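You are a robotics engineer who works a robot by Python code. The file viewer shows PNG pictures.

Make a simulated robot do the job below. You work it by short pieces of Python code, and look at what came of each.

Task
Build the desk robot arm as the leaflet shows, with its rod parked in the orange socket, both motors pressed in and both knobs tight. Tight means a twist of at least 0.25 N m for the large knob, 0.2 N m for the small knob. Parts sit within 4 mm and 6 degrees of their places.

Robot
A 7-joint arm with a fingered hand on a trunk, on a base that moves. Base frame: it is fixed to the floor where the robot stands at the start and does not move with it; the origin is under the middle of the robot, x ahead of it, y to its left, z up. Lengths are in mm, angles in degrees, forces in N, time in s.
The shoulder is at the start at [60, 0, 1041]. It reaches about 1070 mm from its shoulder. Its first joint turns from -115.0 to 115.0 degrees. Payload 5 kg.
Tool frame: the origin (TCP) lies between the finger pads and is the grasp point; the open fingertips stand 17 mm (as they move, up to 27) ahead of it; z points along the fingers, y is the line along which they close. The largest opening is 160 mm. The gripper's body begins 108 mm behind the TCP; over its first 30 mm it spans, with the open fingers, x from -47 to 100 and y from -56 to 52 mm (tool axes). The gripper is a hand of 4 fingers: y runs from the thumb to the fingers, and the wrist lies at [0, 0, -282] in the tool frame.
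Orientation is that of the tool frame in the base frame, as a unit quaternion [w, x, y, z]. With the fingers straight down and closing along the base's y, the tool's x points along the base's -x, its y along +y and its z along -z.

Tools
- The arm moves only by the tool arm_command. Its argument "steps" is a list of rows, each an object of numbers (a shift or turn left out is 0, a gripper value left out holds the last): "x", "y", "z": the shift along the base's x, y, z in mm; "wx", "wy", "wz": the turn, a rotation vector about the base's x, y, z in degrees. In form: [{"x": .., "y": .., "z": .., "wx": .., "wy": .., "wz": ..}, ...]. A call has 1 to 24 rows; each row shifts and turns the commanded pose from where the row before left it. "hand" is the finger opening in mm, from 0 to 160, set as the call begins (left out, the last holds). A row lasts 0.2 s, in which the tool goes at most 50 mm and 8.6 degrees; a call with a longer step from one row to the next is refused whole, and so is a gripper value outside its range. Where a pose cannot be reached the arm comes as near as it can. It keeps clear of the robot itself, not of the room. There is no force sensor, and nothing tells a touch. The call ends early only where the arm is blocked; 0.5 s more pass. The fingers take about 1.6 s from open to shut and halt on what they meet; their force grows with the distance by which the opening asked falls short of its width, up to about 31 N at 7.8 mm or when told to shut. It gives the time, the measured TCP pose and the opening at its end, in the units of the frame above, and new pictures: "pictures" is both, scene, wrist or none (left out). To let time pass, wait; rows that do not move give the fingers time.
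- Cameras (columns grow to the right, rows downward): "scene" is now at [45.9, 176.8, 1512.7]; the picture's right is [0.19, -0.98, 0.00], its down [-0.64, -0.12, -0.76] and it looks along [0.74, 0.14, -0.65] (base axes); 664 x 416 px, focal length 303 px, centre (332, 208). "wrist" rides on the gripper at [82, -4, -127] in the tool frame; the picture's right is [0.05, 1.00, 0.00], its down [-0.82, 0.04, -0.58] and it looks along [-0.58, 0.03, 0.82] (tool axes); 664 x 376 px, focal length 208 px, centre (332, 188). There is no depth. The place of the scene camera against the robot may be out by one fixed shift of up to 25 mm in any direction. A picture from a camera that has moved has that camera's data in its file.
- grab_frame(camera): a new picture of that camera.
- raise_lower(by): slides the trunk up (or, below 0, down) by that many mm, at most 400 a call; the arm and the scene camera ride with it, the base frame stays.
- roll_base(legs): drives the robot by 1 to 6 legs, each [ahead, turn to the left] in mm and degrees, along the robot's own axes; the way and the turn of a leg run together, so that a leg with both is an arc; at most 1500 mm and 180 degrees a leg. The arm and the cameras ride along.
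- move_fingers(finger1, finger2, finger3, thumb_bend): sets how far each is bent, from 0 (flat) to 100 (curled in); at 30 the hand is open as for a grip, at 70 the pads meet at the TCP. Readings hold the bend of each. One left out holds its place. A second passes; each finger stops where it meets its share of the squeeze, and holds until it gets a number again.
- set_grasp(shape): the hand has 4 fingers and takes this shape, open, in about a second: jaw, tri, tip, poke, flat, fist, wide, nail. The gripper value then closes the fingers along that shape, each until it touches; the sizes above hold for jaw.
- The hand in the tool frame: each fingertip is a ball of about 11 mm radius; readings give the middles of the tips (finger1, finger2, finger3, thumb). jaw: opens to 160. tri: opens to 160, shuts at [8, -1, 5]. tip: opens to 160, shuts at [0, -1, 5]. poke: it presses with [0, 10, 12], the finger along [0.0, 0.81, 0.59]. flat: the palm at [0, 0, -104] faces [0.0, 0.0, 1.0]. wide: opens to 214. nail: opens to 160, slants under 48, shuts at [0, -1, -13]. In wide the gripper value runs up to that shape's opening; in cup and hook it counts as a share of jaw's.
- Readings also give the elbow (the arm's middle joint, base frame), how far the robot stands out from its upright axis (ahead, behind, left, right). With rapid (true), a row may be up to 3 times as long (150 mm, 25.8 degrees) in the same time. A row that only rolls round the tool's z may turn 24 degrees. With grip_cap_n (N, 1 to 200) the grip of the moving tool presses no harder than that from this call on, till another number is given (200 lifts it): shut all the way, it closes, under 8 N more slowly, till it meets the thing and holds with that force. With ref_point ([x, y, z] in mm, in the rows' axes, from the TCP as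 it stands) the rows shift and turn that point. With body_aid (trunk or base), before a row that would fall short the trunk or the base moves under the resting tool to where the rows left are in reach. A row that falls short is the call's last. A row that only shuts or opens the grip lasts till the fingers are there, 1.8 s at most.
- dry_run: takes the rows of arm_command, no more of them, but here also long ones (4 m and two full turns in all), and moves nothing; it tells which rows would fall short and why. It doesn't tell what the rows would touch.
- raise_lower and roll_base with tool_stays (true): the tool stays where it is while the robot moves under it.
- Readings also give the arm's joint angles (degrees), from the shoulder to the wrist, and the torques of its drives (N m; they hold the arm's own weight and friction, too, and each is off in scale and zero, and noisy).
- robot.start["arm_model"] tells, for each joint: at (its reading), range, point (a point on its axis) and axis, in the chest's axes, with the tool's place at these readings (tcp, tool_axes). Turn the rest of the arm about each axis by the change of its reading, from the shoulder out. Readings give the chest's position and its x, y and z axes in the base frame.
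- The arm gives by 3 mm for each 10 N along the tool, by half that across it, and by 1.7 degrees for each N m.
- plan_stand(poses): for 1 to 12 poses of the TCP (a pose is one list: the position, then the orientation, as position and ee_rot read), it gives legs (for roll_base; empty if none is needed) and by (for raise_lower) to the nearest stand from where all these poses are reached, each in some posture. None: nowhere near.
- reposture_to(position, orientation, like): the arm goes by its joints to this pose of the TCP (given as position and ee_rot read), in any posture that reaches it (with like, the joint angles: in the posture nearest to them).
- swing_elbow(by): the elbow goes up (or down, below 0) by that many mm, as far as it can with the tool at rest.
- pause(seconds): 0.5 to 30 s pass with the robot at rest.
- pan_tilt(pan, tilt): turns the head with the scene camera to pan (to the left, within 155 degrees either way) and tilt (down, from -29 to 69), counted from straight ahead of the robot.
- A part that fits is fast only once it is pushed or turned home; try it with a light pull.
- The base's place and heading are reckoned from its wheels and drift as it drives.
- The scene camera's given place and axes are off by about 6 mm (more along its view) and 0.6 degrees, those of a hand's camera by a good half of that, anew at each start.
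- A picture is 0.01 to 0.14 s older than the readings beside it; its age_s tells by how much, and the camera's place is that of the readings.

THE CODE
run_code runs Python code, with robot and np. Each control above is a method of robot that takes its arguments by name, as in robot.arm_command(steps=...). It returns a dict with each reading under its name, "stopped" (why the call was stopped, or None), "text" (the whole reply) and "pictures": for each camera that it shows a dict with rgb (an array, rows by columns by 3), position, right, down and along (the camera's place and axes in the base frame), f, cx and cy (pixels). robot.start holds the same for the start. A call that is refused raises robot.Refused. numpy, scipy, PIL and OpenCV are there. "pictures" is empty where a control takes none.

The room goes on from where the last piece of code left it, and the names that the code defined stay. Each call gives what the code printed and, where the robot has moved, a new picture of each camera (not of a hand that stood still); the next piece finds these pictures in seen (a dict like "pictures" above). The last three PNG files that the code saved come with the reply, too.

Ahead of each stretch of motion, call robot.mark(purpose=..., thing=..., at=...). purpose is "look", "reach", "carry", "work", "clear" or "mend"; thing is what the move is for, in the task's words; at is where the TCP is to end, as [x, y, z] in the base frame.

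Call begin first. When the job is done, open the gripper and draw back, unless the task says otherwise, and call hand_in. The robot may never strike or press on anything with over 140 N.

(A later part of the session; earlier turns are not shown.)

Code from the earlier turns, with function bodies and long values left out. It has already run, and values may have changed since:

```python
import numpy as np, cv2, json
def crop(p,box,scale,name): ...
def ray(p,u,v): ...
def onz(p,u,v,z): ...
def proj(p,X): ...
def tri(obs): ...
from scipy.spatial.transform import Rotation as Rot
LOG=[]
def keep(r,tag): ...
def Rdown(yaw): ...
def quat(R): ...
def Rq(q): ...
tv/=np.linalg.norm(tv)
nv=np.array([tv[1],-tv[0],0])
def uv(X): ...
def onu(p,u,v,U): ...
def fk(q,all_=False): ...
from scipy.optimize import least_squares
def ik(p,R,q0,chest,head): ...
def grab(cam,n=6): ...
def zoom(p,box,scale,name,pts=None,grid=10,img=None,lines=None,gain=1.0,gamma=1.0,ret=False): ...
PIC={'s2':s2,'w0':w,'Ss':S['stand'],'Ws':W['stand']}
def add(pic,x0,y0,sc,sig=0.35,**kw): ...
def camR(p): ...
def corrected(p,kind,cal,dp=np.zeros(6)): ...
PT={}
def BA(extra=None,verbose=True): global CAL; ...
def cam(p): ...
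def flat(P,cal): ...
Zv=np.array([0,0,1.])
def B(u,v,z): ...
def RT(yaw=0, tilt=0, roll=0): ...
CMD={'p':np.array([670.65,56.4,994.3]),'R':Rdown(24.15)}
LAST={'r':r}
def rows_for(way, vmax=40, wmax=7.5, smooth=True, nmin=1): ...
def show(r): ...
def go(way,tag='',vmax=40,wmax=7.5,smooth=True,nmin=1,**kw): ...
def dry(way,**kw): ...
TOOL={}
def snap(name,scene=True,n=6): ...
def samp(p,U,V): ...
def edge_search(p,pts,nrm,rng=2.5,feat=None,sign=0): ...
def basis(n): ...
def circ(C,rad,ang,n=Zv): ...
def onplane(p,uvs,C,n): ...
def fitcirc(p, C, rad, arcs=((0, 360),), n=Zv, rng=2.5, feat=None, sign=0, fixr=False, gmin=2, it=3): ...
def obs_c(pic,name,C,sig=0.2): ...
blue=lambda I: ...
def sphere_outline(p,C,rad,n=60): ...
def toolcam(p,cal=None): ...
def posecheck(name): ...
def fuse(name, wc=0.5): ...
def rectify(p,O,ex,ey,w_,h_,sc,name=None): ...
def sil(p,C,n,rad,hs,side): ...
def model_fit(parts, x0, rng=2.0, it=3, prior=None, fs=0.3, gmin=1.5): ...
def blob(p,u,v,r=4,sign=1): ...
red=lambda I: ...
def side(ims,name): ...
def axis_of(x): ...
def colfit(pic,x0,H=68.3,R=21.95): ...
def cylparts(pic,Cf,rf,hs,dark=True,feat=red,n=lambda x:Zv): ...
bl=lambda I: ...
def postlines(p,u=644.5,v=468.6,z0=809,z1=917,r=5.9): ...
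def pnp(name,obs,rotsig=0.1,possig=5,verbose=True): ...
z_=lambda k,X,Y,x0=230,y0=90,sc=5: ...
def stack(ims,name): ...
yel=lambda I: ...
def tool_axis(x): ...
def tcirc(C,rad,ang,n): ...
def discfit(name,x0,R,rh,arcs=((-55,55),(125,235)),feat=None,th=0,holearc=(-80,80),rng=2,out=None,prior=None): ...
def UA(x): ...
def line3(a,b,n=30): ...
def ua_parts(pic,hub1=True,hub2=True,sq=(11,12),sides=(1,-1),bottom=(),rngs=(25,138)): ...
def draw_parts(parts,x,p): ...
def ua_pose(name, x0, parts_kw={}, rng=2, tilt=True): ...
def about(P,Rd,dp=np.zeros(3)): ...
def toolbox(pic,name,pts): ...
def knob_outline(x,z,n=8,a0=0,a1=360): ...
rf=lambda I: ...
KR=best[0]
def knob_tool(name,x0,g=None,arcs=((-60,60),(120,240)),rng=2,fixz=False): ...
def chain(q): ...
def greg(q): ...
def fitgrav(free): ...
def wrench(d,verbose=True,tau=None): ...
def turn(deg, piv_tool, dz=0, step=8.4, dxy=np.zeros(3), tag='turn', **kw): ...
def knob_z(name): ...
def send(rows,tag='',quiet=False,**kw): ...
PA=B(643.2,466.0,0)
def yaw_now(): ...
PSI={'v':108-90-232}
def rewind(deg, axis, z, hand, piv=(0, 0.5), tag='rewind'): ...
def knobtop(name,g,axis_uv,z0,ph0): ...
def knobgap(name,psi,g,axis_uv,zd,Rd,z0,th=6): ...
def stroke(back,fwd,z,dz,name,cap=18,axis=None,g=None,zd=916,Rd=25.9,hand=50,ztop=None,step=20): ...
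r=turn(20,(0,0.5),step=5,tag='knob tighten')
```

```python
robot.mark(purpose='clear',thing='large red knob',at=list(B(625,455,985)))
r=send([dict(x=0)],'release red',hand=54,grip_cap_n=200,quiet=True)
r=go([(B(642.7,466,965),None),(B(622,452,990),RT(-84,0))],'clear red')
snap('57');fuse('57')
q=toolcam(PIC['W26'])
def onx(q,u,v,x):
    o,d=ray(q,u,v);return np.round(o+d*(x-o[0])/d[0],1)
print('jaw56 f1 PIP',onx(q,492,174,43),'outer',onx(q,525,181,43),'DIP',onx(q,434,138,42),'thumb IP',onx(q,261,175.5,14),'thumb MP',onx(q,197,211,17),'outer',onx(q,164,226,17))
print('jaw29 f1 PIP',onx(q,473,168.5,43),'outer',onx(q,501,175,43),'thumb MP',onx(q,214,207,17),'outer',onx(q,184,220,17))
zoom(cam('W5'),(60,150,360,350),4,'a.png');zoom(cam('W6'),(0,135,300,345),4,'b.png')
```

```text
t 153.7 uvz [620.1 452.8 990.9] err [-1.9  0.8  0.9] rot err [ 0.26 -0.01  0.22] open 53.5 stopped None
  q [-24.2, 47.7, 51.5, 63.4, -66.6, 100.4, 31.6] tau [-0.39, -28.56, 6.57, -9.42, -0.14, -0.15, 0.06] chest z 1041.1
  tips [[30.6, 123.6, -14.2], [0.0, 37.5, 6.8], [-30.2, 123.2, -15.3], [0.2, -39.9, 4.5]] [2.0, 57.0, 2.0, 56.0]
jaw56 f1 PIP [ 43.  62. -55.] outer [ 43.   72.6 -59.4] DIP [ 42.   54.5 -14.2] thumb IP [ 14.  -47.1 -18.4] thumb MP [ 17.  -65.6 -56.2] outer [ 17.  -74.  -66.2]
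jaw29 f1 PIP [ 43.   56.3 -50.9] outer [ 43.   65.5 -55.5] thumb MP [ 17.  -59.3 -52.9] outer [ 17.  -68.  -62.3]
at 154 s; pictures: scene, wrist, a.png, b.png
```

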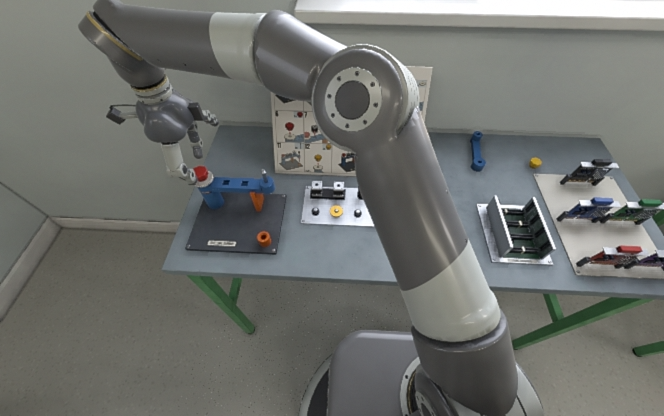

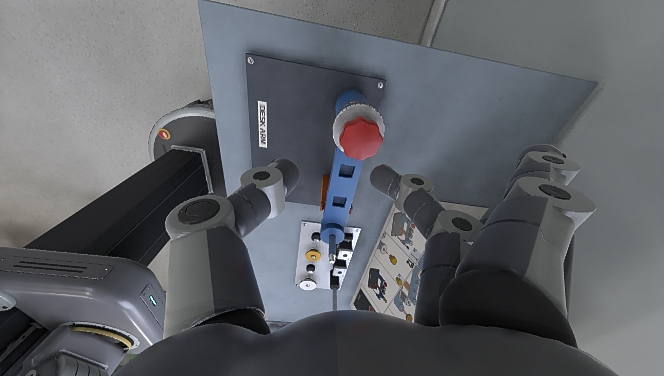

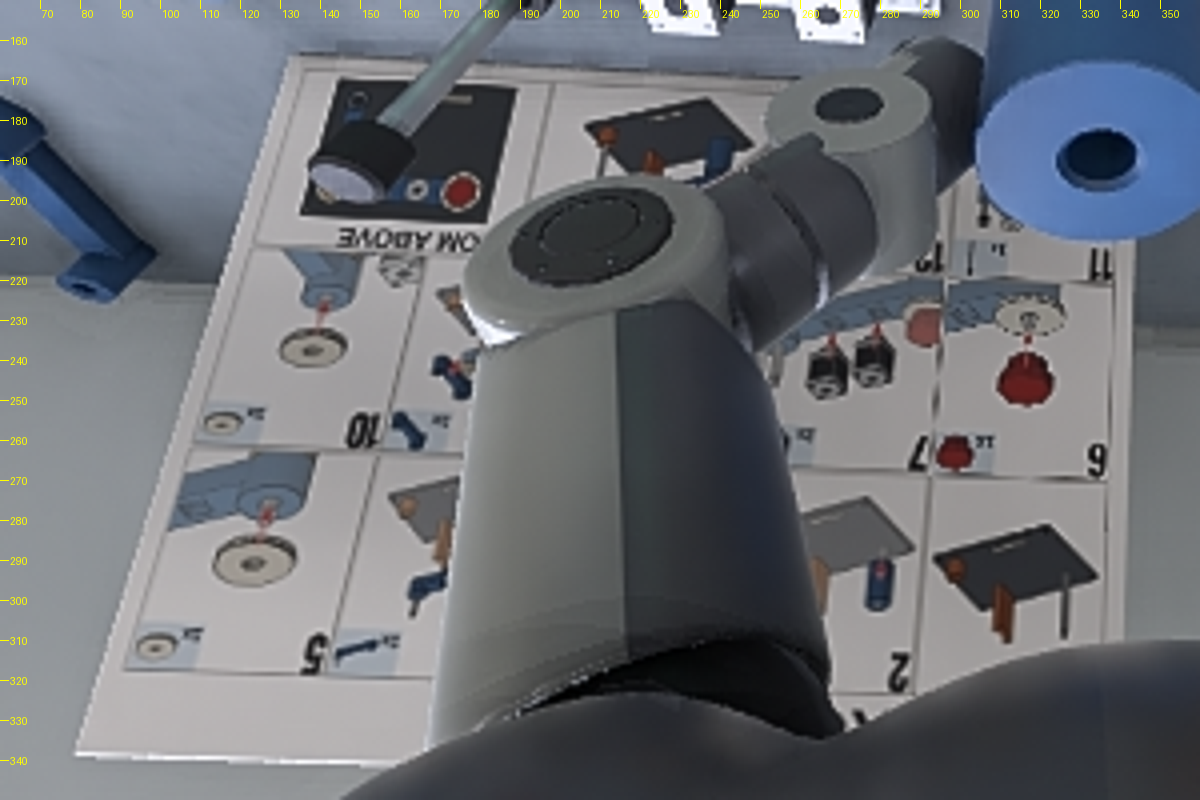

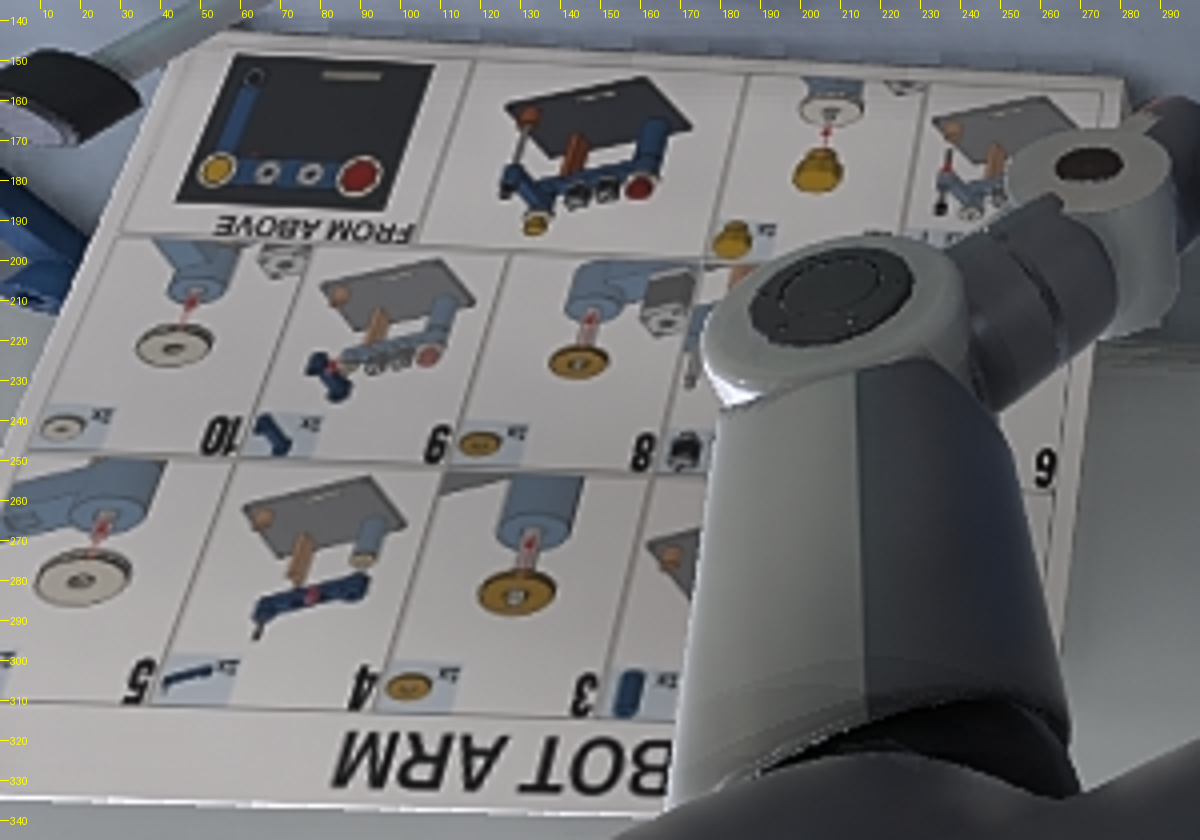

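```python
X,e=tri([(cam('W5'),60+77/4,150+752/4),(cam('Ss'),432.5,66.8)]);print('leaflet top right',uv(X),e)
X2,e=tri([(cam('W5'),60+375/4,150+451/4),(cam('W6'),237/4,135+461/4)]);print('frame cross',uv(X2),e)
X3,e=tri([(cam('W5'),60+328/4,150+673/4),(cam('W6'),155/4,135+706/4)]);print('frame cross',uv(X3),e)
print('bottom',uv(PT['lBR']),uv(onz(cam('W6'),280.5,154.5,805)))
def sq(c,ang,h,z,k,fr=0.75,n=12):
    a=np.radians(ang+90*k);e1=nv*np.cos(a)+tv*np.sin(a);e2=np.cross(Zv,e1)
    return B(c[0],c[1],z)+e1*h+np.outer(np.linspace(-fr,fr,n)*h,e2)
MO={}
for nm in ('m1','m2'):
    parts=[(cam(pic),lambda x,k=k:sq(x[:2],x[3],x[4],x[2],k),{}) for pic in ('W10','W13','W36','W37','W8','W6') for k in range(4)]
    x,rms,E=model_fit(parts,[*uv(PT[nm]),-0.6,14],rng=1.5);print(nm,np.round(x,2),rms);MO[nm]=x
ims=[]
for pic,box in (('W37',(310,210,430,310)),('W11',(300,180,420,295))):
    p=cam(pic);L=[]
    for nm in MO:
        x=MO[nm]
        for z in (x[2],x[2]-4,x[2]-26,x[2]-30): L+=[proj(p,sq(x[:2],x[3],x[4],z,k,1,2)) for k in range(4)]
    ims.append(zoom(p,box,6,'',lines=L,ret=True,gamma=.7))
side(ims,'a.png')
p=cam('W9');L=[]
x=MO['m1']
for z in (x[2],x[2]-4,x[2]-26,x[2]-30): L+=[proj(p,sq(x[:2],x[3],x[4],z,k,1,2)) for k in range(4)]
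zoom(p,(0,135,110,210),10,'b.png',lines=L,gamma=.6)
```

```text
leaflet top right [ 910.5 -104.1 1063.2] [array([0.1, 0.4]), array([0.1, 0.2])]
frame cross [855.3 -19.  959.8] [array([-0.1,  0.3]), array([ 0.2, -0.3])]
frame cross [ 897.1  -14.7 1036.3] [array([-0.2,  0.4]), array([ 0.3, -0.4])]
bottom [ 758.2 -101.4  805.1] [762.5 317.7 805. ]
m1 [ 6.8800e+02  1.8496e+02  8.4760e+02 -2.4000e-01  1.3320e+01] 0.3503217824068991
m2 [ 6.8707e+02  1.2530e+02  8.4796e+02 -4.9000e-01  1.3470e+01] 0.3664143199825632
at 154 s; pictures: a.png, b.png
```

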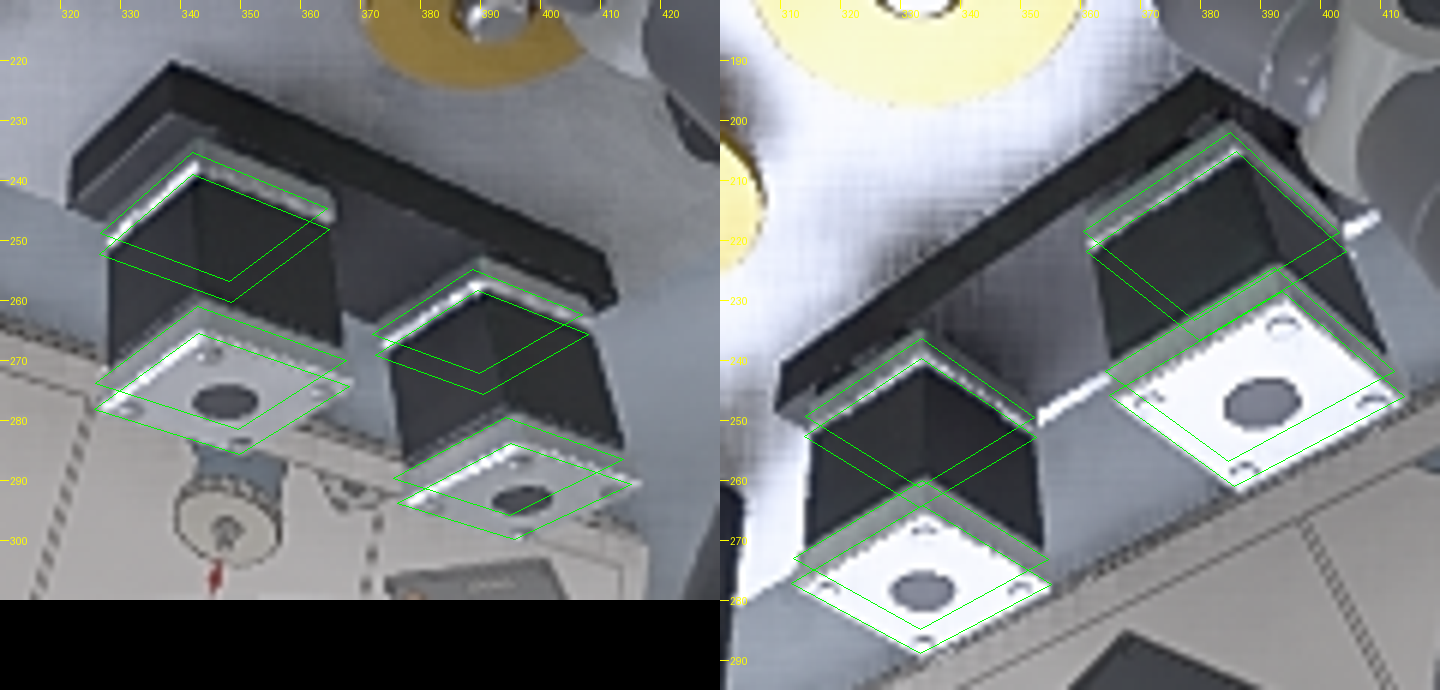

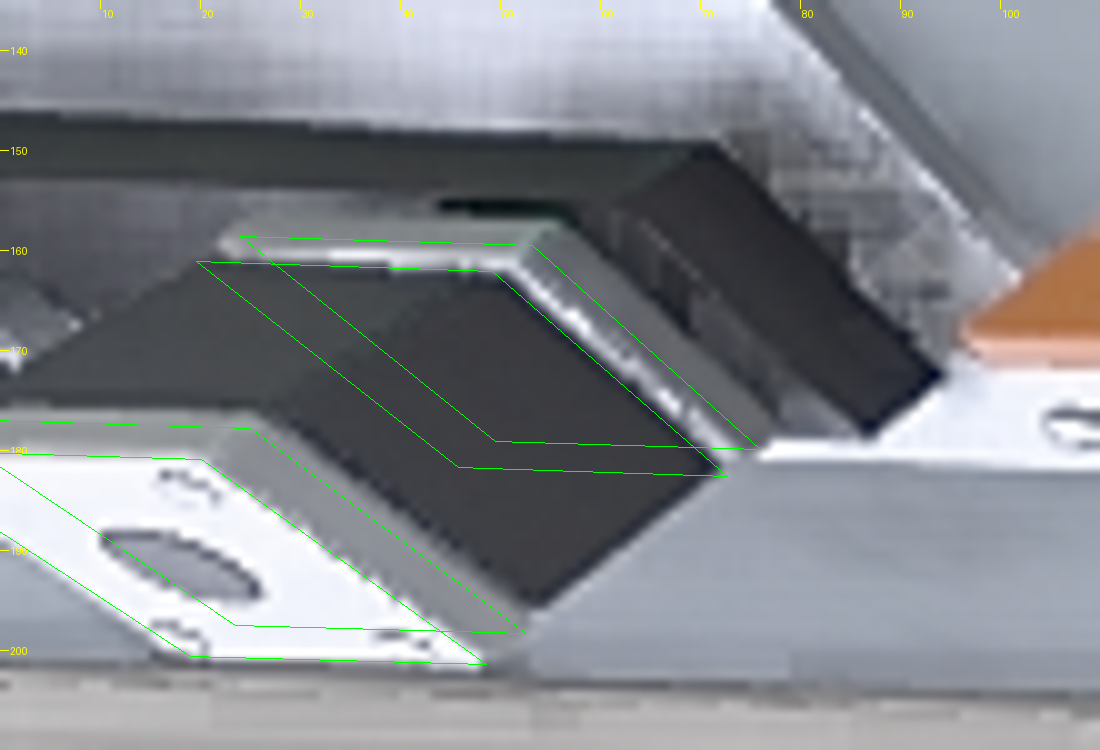

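```python
robot.mark(purpose='reach',thing='first motor',at=list(B(688.5,185.3,843)))
r=robot.move_fingers(finger1=55,finger3=55);keep(r,'fingers');print(r['fingertips'],r['bend'],r['opening'],r['shape'])
RM=RT(-90.4,0,-2.5)
r=go([(B(672,310,990),RT(-88,0,-1.5)),(B(686,205,930),RM),(B(688.5,185.3,885),RM)],'over m1')
snap('58');fuse('58');posecheck('58')
p=cam('W58')
def motor_fit(pic,x0,rng=2,fixz=True):
    p=cam(pic);parts=[(p,lambda x,k=k:sq(x[:2],x[2],x[3],x0[2],k),{}) for k in range(4)]
    x,rms,E=model_fit(parts,[x0[0],x0[1],x0[3],x0[4]],rng=rng);print(pic,'motor top',np.round(x,2),round(rms,2));return x,np.vstack(E)
x1,E1=motor_fit('W58',[687.5,185.3,848.3,-.4,13.5]);x2,E2=motor_fit('W58',[686.8,125.5,848.3,-.4,13.5])
zoom(p,(250,110,420,260),7,'a.png',pts=np.vstack([E1,E2,proj(p,list(PT.values()))]),gamma=.8)
```

```text
[[31.2, 76.3, 10.5], [0.0, 37.5, 6.8], [-30.4, 74.6, 12.6], [0.3, -39.6, 4.2]] [36.0, 57.0, 37.0, 56.0] 105.1 fingers
t 157.4 uvz [686.2 184.8 884.5] err [-2.3 -0.5 -0.5] rot err [-0.03  0.01 -0.13] open 71.3 stopped None
  q [14.6, 38.4, 56.5, 101.3, -58.0, 69.7, 37.1] tau [0.15, -21.7, 7.22, -7.94, -0.05, -0.24, 0.1] chest z 1041.0
  tips [[29.4, 41.1, 7.3], [0.0, 37.5, 6.8], [-29.9, 41.3, 7.1], [0.0, -39.8, 4.1]] [55.0, 57.0, 55.0, 56.0]
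cam-derived [687.2 185.1 884.9] reading [686.2 184.8 884.5] cmd [688.5 185.3 885. ] | rot vs cmd: cam [-0.05 -0.03 -0.06] reading [-0.03  0.01 -0.13]
W58 motor top [687.12 185.04  -1.13  13.17] 0.2
W58 motor top [687.19 125.21   0.9   13.28] 0.27
at 157 s; pictures: scene, wrist, a.png
```

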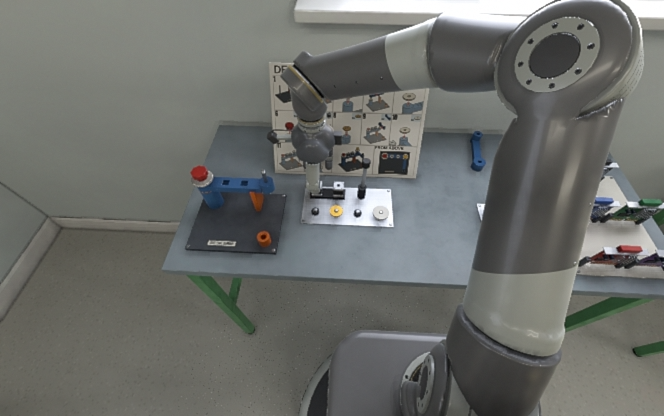

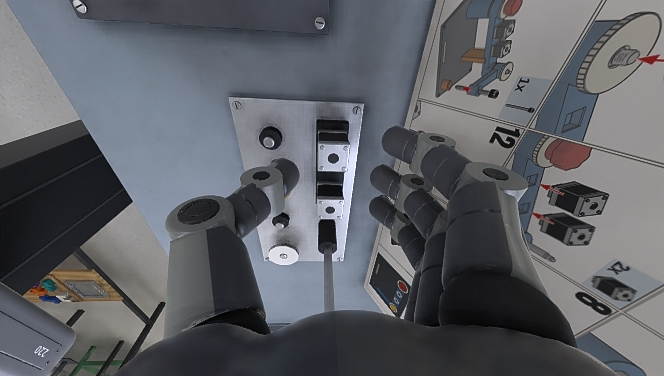

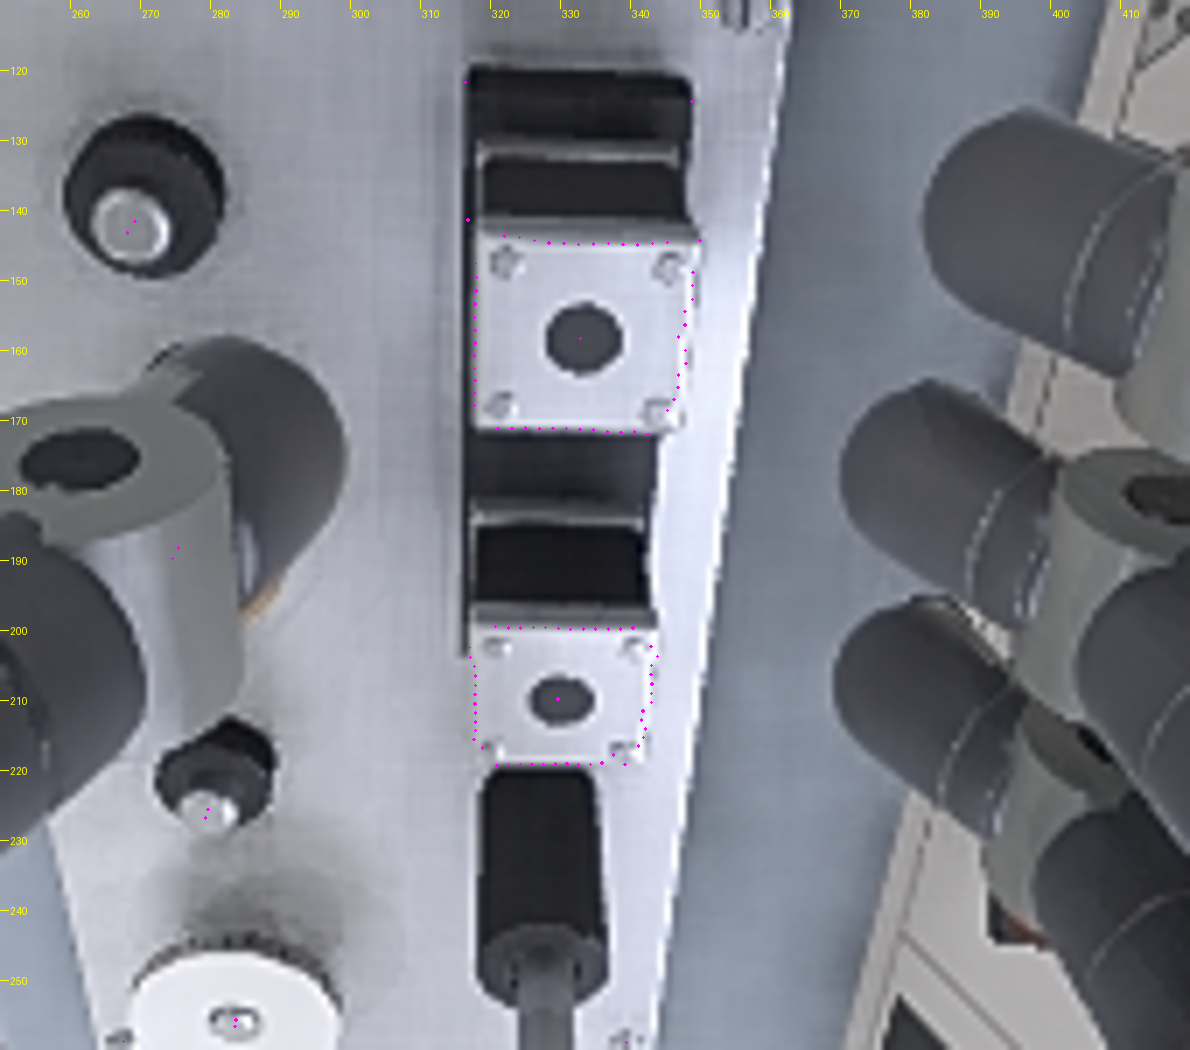

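```python
r=go([(B(688.8,185.5,862),None),(B(688.8,185.5,842.5),None)],'at m1',vmax=15)
snap('59',scene=False);fuse('59')
r=robot.move_fingers(finger2=75,thumb_bend=75);r['cmd']=None;keep(r,'grip m1');LAST['r']=r;show(r)
snap('60',scene=False);fuse('60')
side([zoom(cam('W'+k),(270,120,400,230),5,'',gamma=.8,ret=True) for k in ('59','60')],'a.png')
```

```text
t 158.7 uvz [688.6 185.3 841.3] err [-0.2 -0.2 -1.2] rot err [-0.03  0.01 -0.13] open 71.3 stopped None
  q [12.9, 42.2, 54.1, 102.6, -60.9, 65.3, 41.6] tau [0.02, -22.53, 7.32, -7.47, -0.09, -0.23, 0.01] chest z 1041.4
  tips [[29.4, 41.1, 7.3], [0.0, 37.5, 6.8], [-29.9, 41.3, 7.1], [0.0, -39.8, 4.1]] [55.0, 57.0, 55.0, 56.0]
t 159.9 uvz [684.7 185.4 841.9] err [-4.1 -0.1 -0.6] rot err [-0.16  0.23 -0.13] open 51.1 stopped None
  q [13.0, 42.1, 54.3, 102.7, -60.5, 65.6, 41.3] tau [1.78, -22.28, 5.77, -11.47, -1.74, -2.02, 0.03] chest z 1040.5
  tips [[29.4, 41.1, 7.3], [0.3, 26.7, 6.2], [-29.9, 41.3, 7.1], [-0.7, -18.2, 3.8]] [55.0, 62.0, 55.0, 68.0]
at 160 s; pictures: scene, wrist, a.png
```

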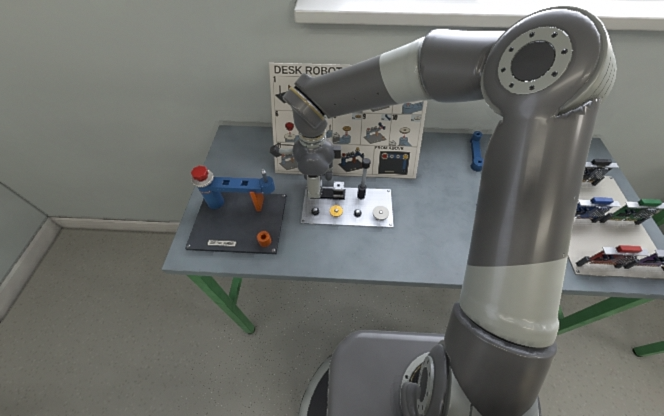

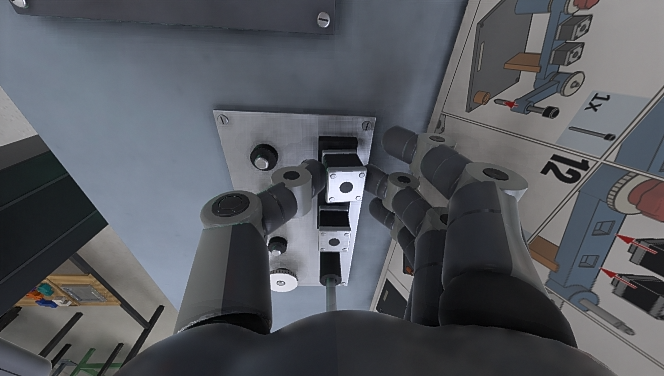

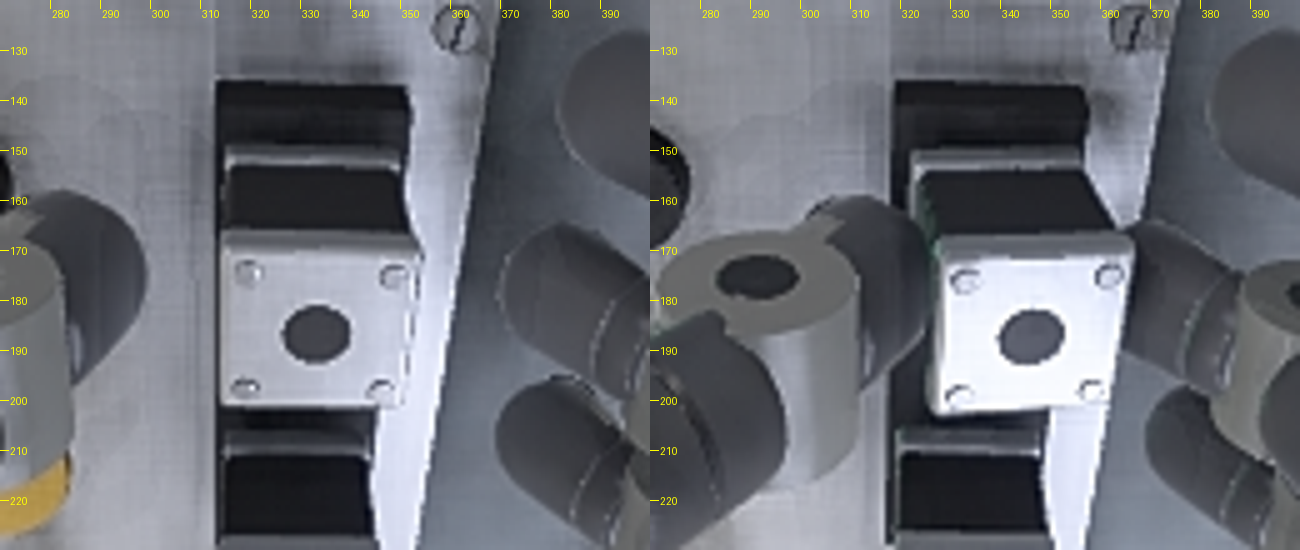

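```python
def fingers(tag,**kw):
    r=robot.move_fingers(**kw);r['tag']=tag;keep(r,tag);LAST['r']=r;show(r);wrench(r);return r
wrench(LOG[-1])
robot.mark(purpose='mend',thing='first motor',at=list(CMD['p']))
r=fingers('thumb back',thumb_bend=63.5)
snap('61',scene=False);fuse('61')
r=fingers('finger in',finger2=70)
snap('62',scene=False);fuse('62')
side([zoom(cam('W'+k),(270,120,400,230),5,'',gamma=.8,ret=True) for k in ('61','62')],'a.png')
```

```text
grip m1 F(u,v,z) [-9.3 -1.   3.4] M [-0.07 -0.14 -0.04] dtau [ 1.83  0.   -1.67 -3.67 -1.58 -1.8  -0.05]
t 161.1 uvz [689.4 185.4 840.6] err [ 0.6 -0.1 -1.9] rot err [ 0.06 -0.05 -0.13] open 60.1 stopped None
  q [12.9, 42.2, 54.1, 102.6, -60.9, 65.3, 41.5] tau [0.17, -22.39, 7.52, -7.28, -0.1, -0.26, 0.07] chest z 1040.5
  tips [[29.4, 41.1, 7.3], [0.3, 26.7, 6.2], [-29.9, 41.3, 7.1], [-0.1, -27.4, 3.5]] [55.0, 62.0, 55.0, 62.0]
thumb back F(u,v,z) [0.7 0.2 0.3] M [-0.11  0.11 -0.02] dtau [ 0.22 -0.03  0.08  0.52  0.07 -0.03 -0.01]
t 162.3 uvz [688.7 185.1 842.6] err [-0.1 -0.4  0.1] rot err [ 0.06 -0.05 -0.13] open 59.5 stopped None
  q [13.0, 42.1, 54.2, 102.6, -60.9, 65.3, 41.5] tau [-0.37, -21.58, 7.07, -6.28, 0.01, -0.11, 0.09] chest z 1040.5
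  tips [[29.4, 41.1, 7.3], [0.0, 19.2, 9.2], [-29.9, 41.3, 7.1], [0.3, -27.4, 4.6]] [55.0, 65.0, 55.0, 64.0]
finger in F(u,v,z) [1.5 0.1 2.4] M [-0.01  0.2   0.  ] dtau [-0.32  0.75 -0.37  1.54  0.18  0.13  0.01]
at 162 s; pictures: scene, wrist, a.png
```

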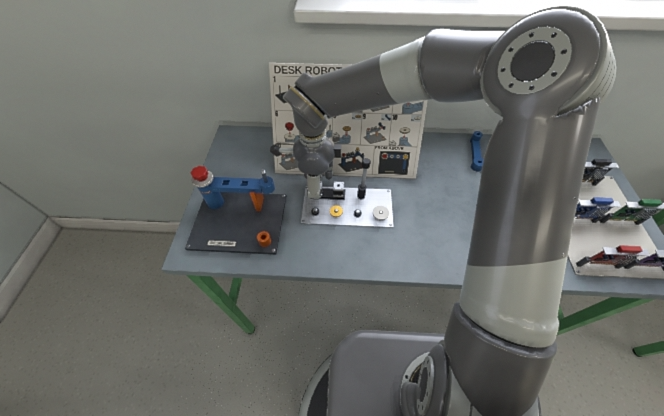

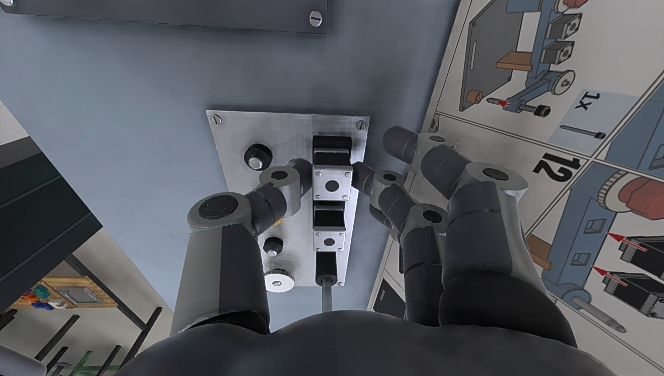

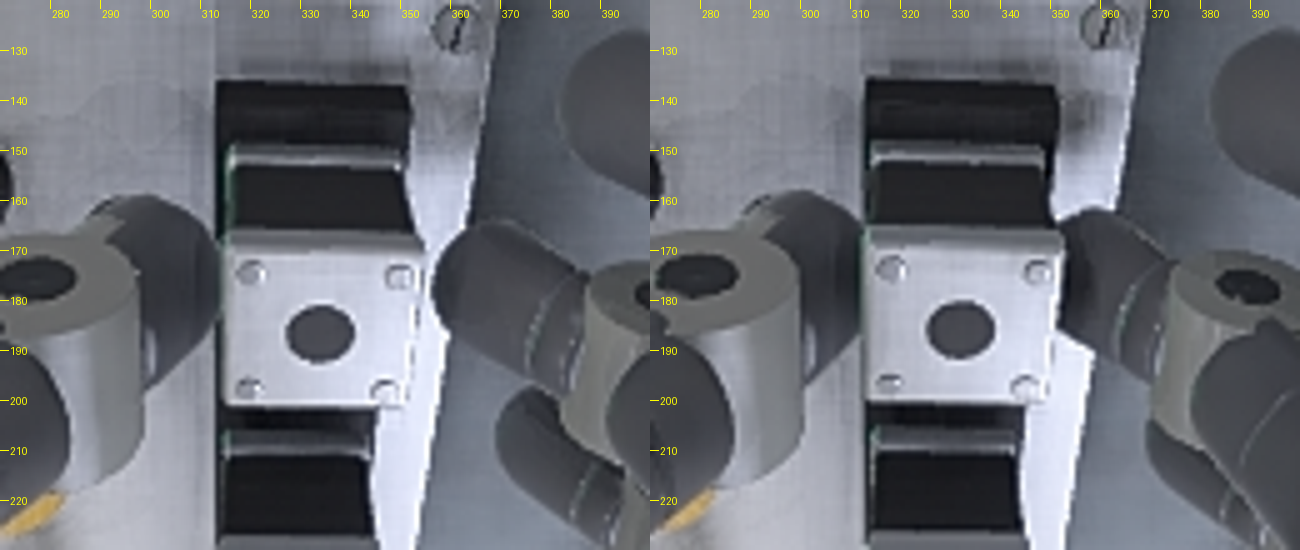

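```python
r=fingers('thumb firm',thumb_bend=65.5)
snap('63',scene=False);fuse('63')
robot.mark(purpose='carry',thing='first motor',at=list(B(642.5,411,925)))
r=go([(CMD['p']+Zv*14,None),(CMD['p']+Zv*45,None)],'lift m1',vmax=12);wrench(r)
snap('64',scene=True);fuse('64')
side([zoom(cam('W'+k),(270,120,400,230),5,'',gamma=.7,ret=True) for k in ('63','64')],'a.png')
zoom(cam('S64'),(290,140,360,210),12,'b.png',gamma=.7)
```

```text
t 163.2 uvz [685.1 185.5 843.8] err [-3.7  0.   1.3] rot err [-0.19 -0.03 -0.13] open 53.2 stopped None
  q [13.0, 42.0, 54.3, 102.7, -60.7, 65.4, 41.5] tau [1.12, -20.83, 5.7, -8.1, -0.82, -1.11, 0.08] chest z 1040.9
  tips [[29.4, 41.1, 7.3], [-0.4, 24.9, 10.7], [-29.9, 41.3, 7.1], [-0.6, -19.7, 4.0]] [55.0, 62.0, 55.0, 67.0]
thumb firm F(u,v,z) [-4.  -0.1  5.6] M [-0.17  0.04 -0.01] dtau [ 1.17  1.45 -1.73 -0.28 -0.66 -0.88  0.  ]
t 164.6 uvz [687.8 184.7 886.9] err [-1.  -0.8 -0.6] rot err [-0.03  0.01 -0.13] open 50.4 stopped None
  q [14.4, 38.3, 56.3, 100.8, -57.8, 70.0, 36.7] tau [-0.54, -21.7, 7.04, -9.04, -0.13, -0.17, 0.1] chest z 1041.1
  tips [[29.4, 41.1, 7.3], [-0.1, 27.2, 12.0], [-29.9, 41.3, 7.1], [-0.7, -16.9, 4.3]] [55.0, 60.0, 55.0, 67.0]
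lift m1 F(u,v,z) [-0.2 -0.3 -0.9] M [ 0.1  -0.11  0.03] dtau [-0.49 -0.3   0.02 -0.5   0.03  0.08  0.02]
at 165 s; pictures: scene, wrist, a.png, b.png
```

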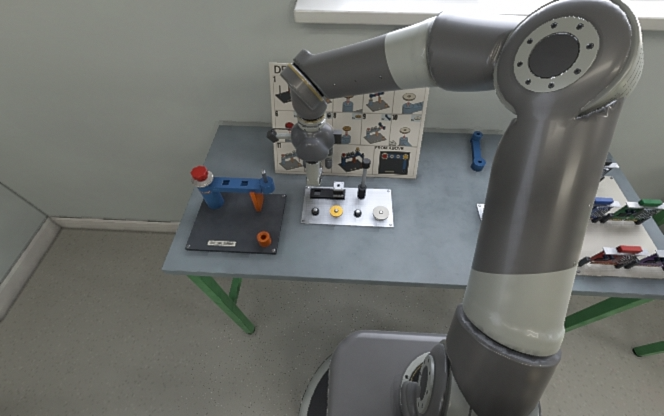

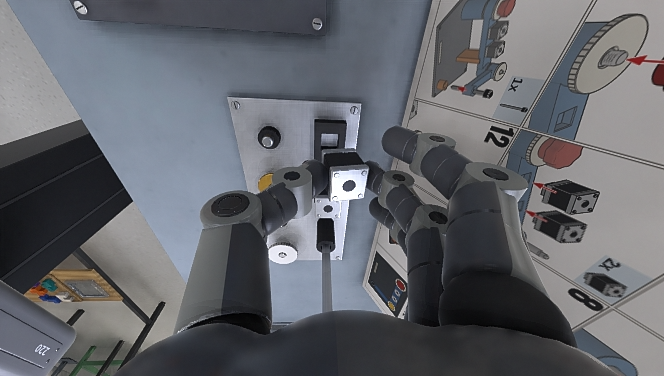

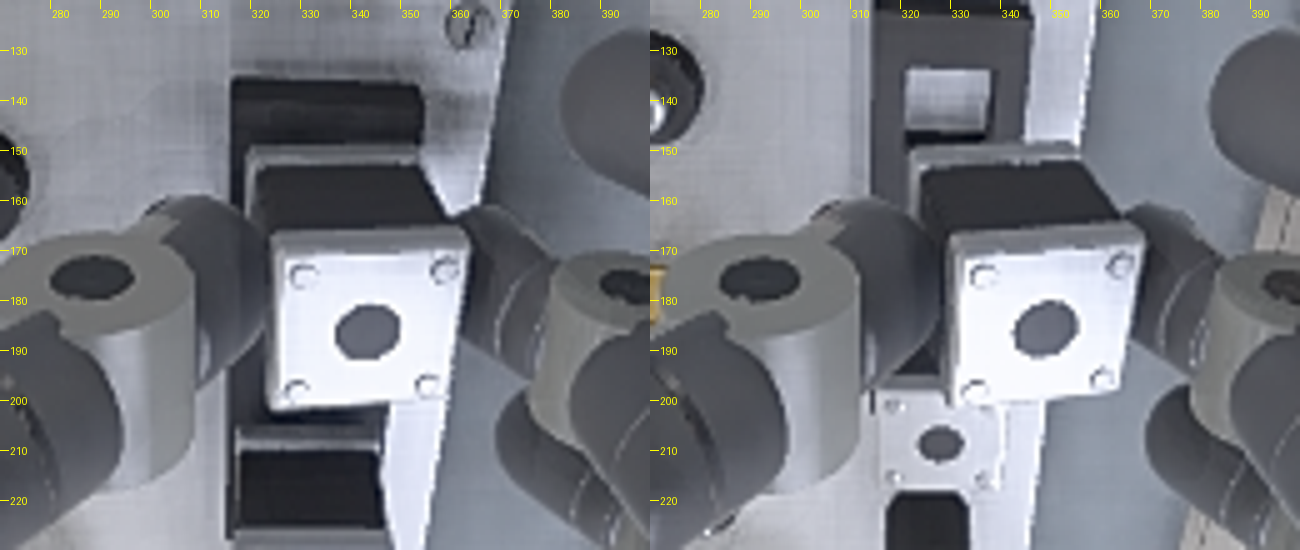

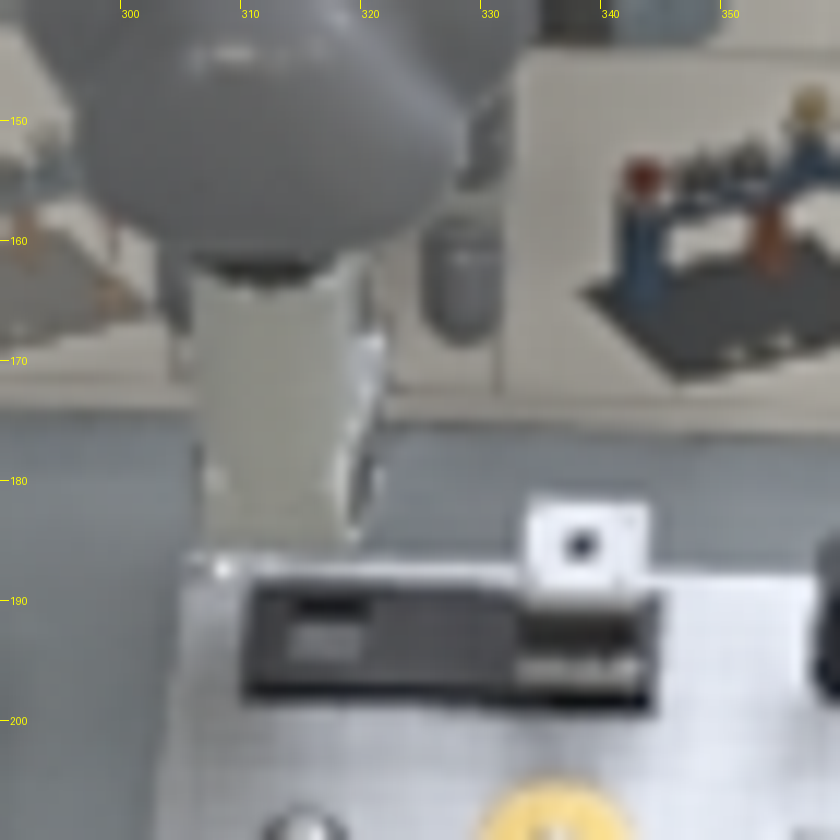

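```python
def mframe(x):
    return np.array(x[:3]),Rot.from_rotvec(np.radians(x[3:6])).as_matrix()
def mot_lines(g):
    h,z1,z2,z3,rd,hb=g;s_=np.linspace(-.8,.8,14)[:,None];L=[]
    L.append(np.array([h,0,0])+s_*np.array([0,h,0]));L.append(np.array([-h,0,0])+s_*np.array([0,h,0]))
    L.append(np.array([0,h,0])+s_*np.array([h,0,0]));L.append(np.array([0,-h,0])+s_*np.array([h,0,0]))
    L.append(np.array([h,0,z1])+s_*np.array([0,h,0]));L.append(np.array([h,0,z2])+s_*np.array([0,h,0]));L.append(np.array([h,0,z3])+s_*np.array([0,h,0]))
    t=np.radians(np.arange(0,360,15.));L.append(np.c_[rd*np.cos(t),rd*np.sin(t),0*t])
    zz=np.linspace(z2-5,z3-.5,8)[:,None]
    L.append(np.array([h,h,0])+zz*Zv);L.append(np.array([h,-h,0])+zz*Zv)
    return L
GM=[13.7,4.5,26.5,31.5,4.5,13]
def mot_pose(name,x0,g=None,rng=1.5,free_g=False,sc=6,use=range(10)):
    q=toolcam(PIC['W'+name]);g=GM if g is None else g
    def ln(x,i):
        O,M=mframe(x);return O+mot_lines(list(x[6:11])+[13] if free_g else g)[i]@M.T
    parts=[(q,lambda x,i=i:ln(x,i),{}) for i in use]
    xx=np.r_[x0,g[:5]] if free_g else np.array(x0,float)
    x,rms,E=model_fit(parts,xx,rng=rng,prior=(lambda y:list((y[2:5]-xx[2:5])*3)) if free_g else None)
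    print(name,np.round(x,2),round(rms,2))
    return x,zoom(q,(305,135,385,215),sc,'',lines=[proj(q,ln(x,i)) for i in range(10)],ret=True,gamma=.6)
T=TOOL['59'];c=T['fR'].inv().apply(B(687.5,185.4,848.5)-T['fp']);print(c)
rv=np.degrees((T['fR'].inv()*RT(-90.5,0)).as_rotvec());print(rv)
x59,a=mot_pose('59',np.r_[c,rv],free_g=True);GM=list(x59[6:11])+[13]
q=toolcam(PIC['W64'])
m64,b=mot_pose('64',[0,9.3,-6,11,0,0],rng=3)
m64,b=mot_pose('64',m64,rng=1.2)
side([a,b],'a.png')
```

```text
[-0.24010263 -0.81016383 -6.52237311]
[2.53916348 0.1125989  0.01616152]
59 [-0.5  -1.   -6.52  2.56  3.2  -0.26 13.86  5.77 24.08 25.    5.09] 0.19
64 [-0.91 10.31 -3.87 18.95  2.3   2.69] 0.47
64 [-0.87 10.36 -3.93 19.14  2.29  2.65] 0.42
at 165 s; pictures: a.png
```

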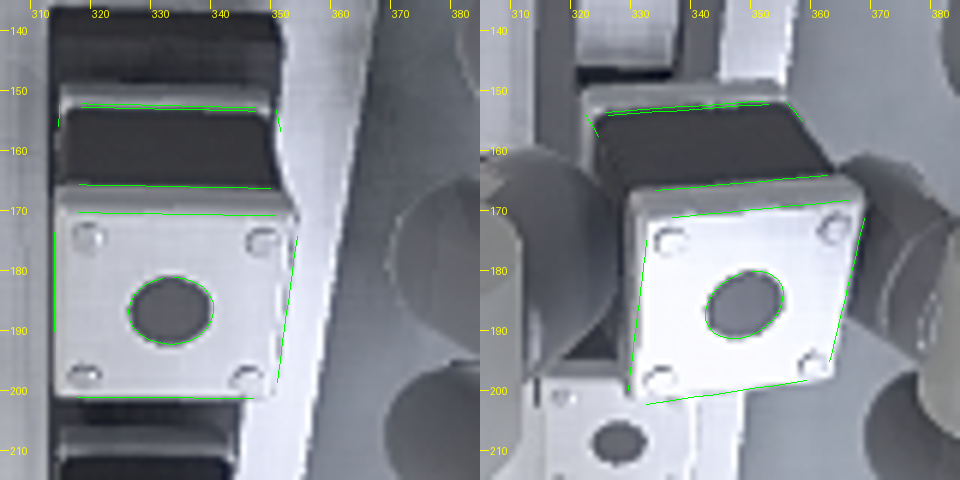

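```python
zoom(cam('W59'),(305,140,375,210),14,'a.png',gamma=.7,grid=5);zoom(cam('W64'),(310,140,380,210),14,'b.png',gamma=.7,grid=5)
```

```text
at 165 s; pictures: a.png, b.png
```

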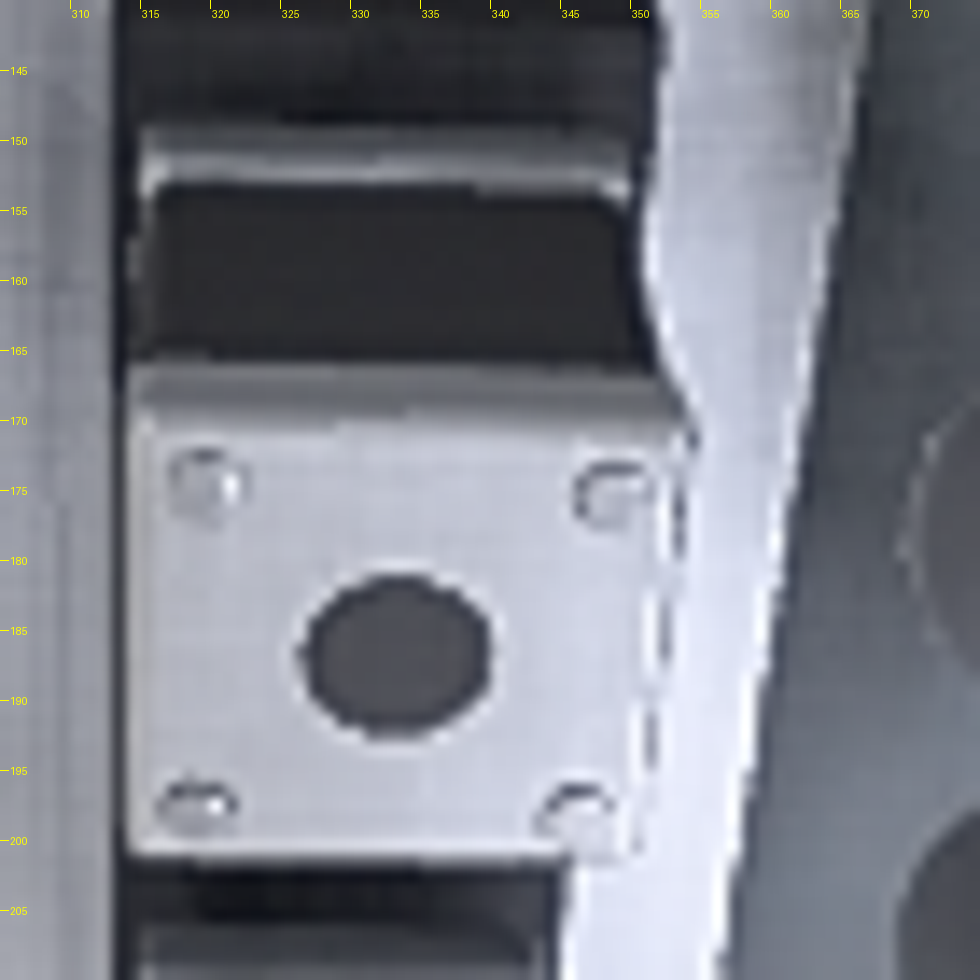

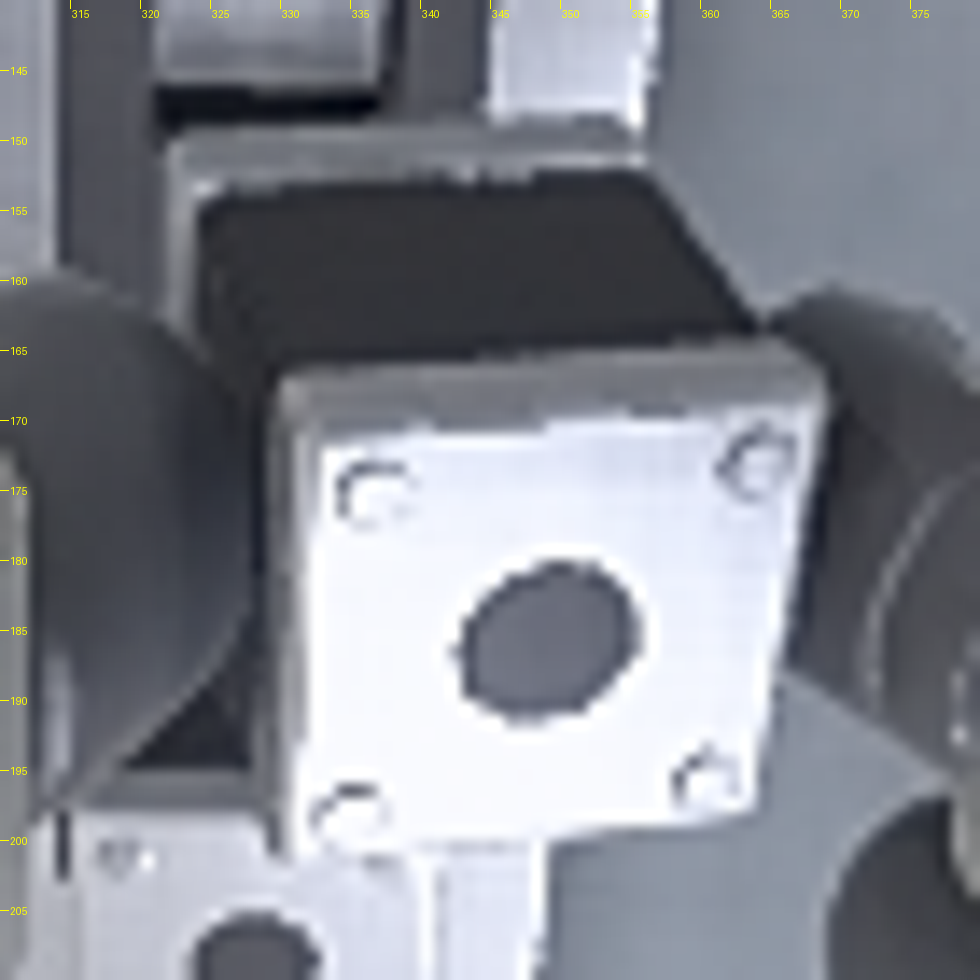

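```python
def mpts(g):
    s_,h,z1,z3=g
    return np.array([[s_,-s_,-.5],[s_,s_,-.5],[-s_,-s_,-.5],[-s_,s_,-.5],[0,0,0],[h,-h,z3],[h,h,z3],[h,-h,z1],[h,h,z1]])
def picks(x0,y0,sc,L): return np.array(L)/sc+[x0,y0]
U59=picks(305,140,14,[(209,487),(612,497),(197,806),(577,814),(396,657),(141,127),(626,135),(128,367),(668,378)])
U64=picks(310,140,14,[(376,494),(757,462),(352,816),(708,780),(548,640),(170,134),(630,116),(277,374),(790,338)])
q=toolcam(PIC['W59'])
def f(x):
    O,M=mframe([x[0],x[1],-6.5,2.54,0.1,x[2]]);return (proj(q,O+mpts(x[3:])@M.T)-U59).ravel()
rr=least_squares(f,[-.5,-1,0,10,13.8,5,32]);print(np.round(rr.x,2),np.round(rr.fun,1));MG=rr.x[3:]
def mot_pnp(U,x0,sel=None):
    sel=list(range(9)) if sel is None else sel
    def f(x):
        O,M=mframe(x);return (proj(q,O+mpts(MG)[sel]@M.T)-U).ravel()
    rr=least_squares(f,x0);print('motor pose',np.round(rr.x,2),'rms',np.round(np.sqrt((rr.fun**2).mean()),2));return rr.x
m64=mot_pnp(U64,[0,9,-6,11,0,0])
O,M=mframe(m64);print('peg end in tool',O+M@[0,0,44],'body bottom',O+M@[0,0,32])
```

```text
[-0.3  -1.19 -0.24  9.94 13.67  4.88 32.77] [-0.4  0.1 -0.3 -0.1  0.2  0.3 -0.2  0.   0.  -0.3  0.2 -0.1 -0.5  0.2
  0.1 -0.1  0.7 -0.1]
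motor pose [ 0.19 10.1  -4.95 13.35 -0.25 -0.  ] rms 0.2
peg end in tool [-1.71620987e-03 -6.29923083e-02  3.78563894e+01] body bottom [ 0.05024045  2.70828608 26.18088873]
at 165 s; pictures: none, as the robot has not moved
```

```python
def motor_target(m,hole,zend,ang=-90.4):
    O,M=mframe(m);Rt=RT(ang,0,0)*Rot.from_matrix(M).inv();return B(hole[0],hole[1],zend)-Rt.apply(O+M@[0,0,44]),Rt
H1=(642.1,410.9);H2=(641.8,362.9)
pt,Rt=motor_target(m64,H1,910);print(uv(pt))
pt=pt+B(0.6,0,0)
way=[(B(682,215,975),RT(-90.4,0,-6)),(B(650,345,1000),RT(-90.4,0,-11)),(pt+B(0,-3,22),Rt),(pt,Rt)]
dry(way)
r=go(way,'m1 over hole',vmax=36)
snap('65');fuse('65');posecheck('65')
p=cam('W65');zoom(p,(310,140,380,210),14,'a.png',gamma=.7,grid=5,pts=U64)
def holeline(H,z=900,h=8.55,ang=-0.4): return [sq(H,ang,h,z,k,1,2) for k in range(4)]
zoom(p,(260,40,420,260),5,'b.png',gamma=.7,lines=[proj(p,l) for H in (H1,H2) for l in holeline(H)],pts=proj(p,list(PT.values())))
```

```text
[633.4 410.8 946.8]
10 every row is in reach
fingertips at the last pose, as now bent (base frame): [[432.0, 681.0, 948.0], [433.0, 648.0, 940.0], [457.0, 626.0, 948.0], [392.0, 630.0, 938.0]]
t 167.0 uvz [634.4 411.2 946.5] err [ 0.4  0.4 -0.3] rot err [ 0.03  0.19 -0.04] open 50.4 stopped None
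  q [-17.2, 40.6, 52.4, 85.0, -69.4, 79.7, 56.4] tau [0.46, -25.46, 7.36, -9.12, -0.48, -0.49, 0.11] chest z 1040.9
  tips [[29.4, 41.1, 7.3], [-0.1, 27.2, 12.0], [-29.9, 41.3, 7.1], [-0.7, -16.9, 4.3]] [55.0, 60.0, 55.0, 67.0]
cam-derived [634.  411.  946.7] reading [634.4 411.2 946.5] cmd [634.  410.8 946.8] | rot vs cmd: cam [-0.    0.12 -0.02] reading [ 0.03  0.19 -0.04]
at 167 s; pictures: scene, wrist, a.png, b.png
```

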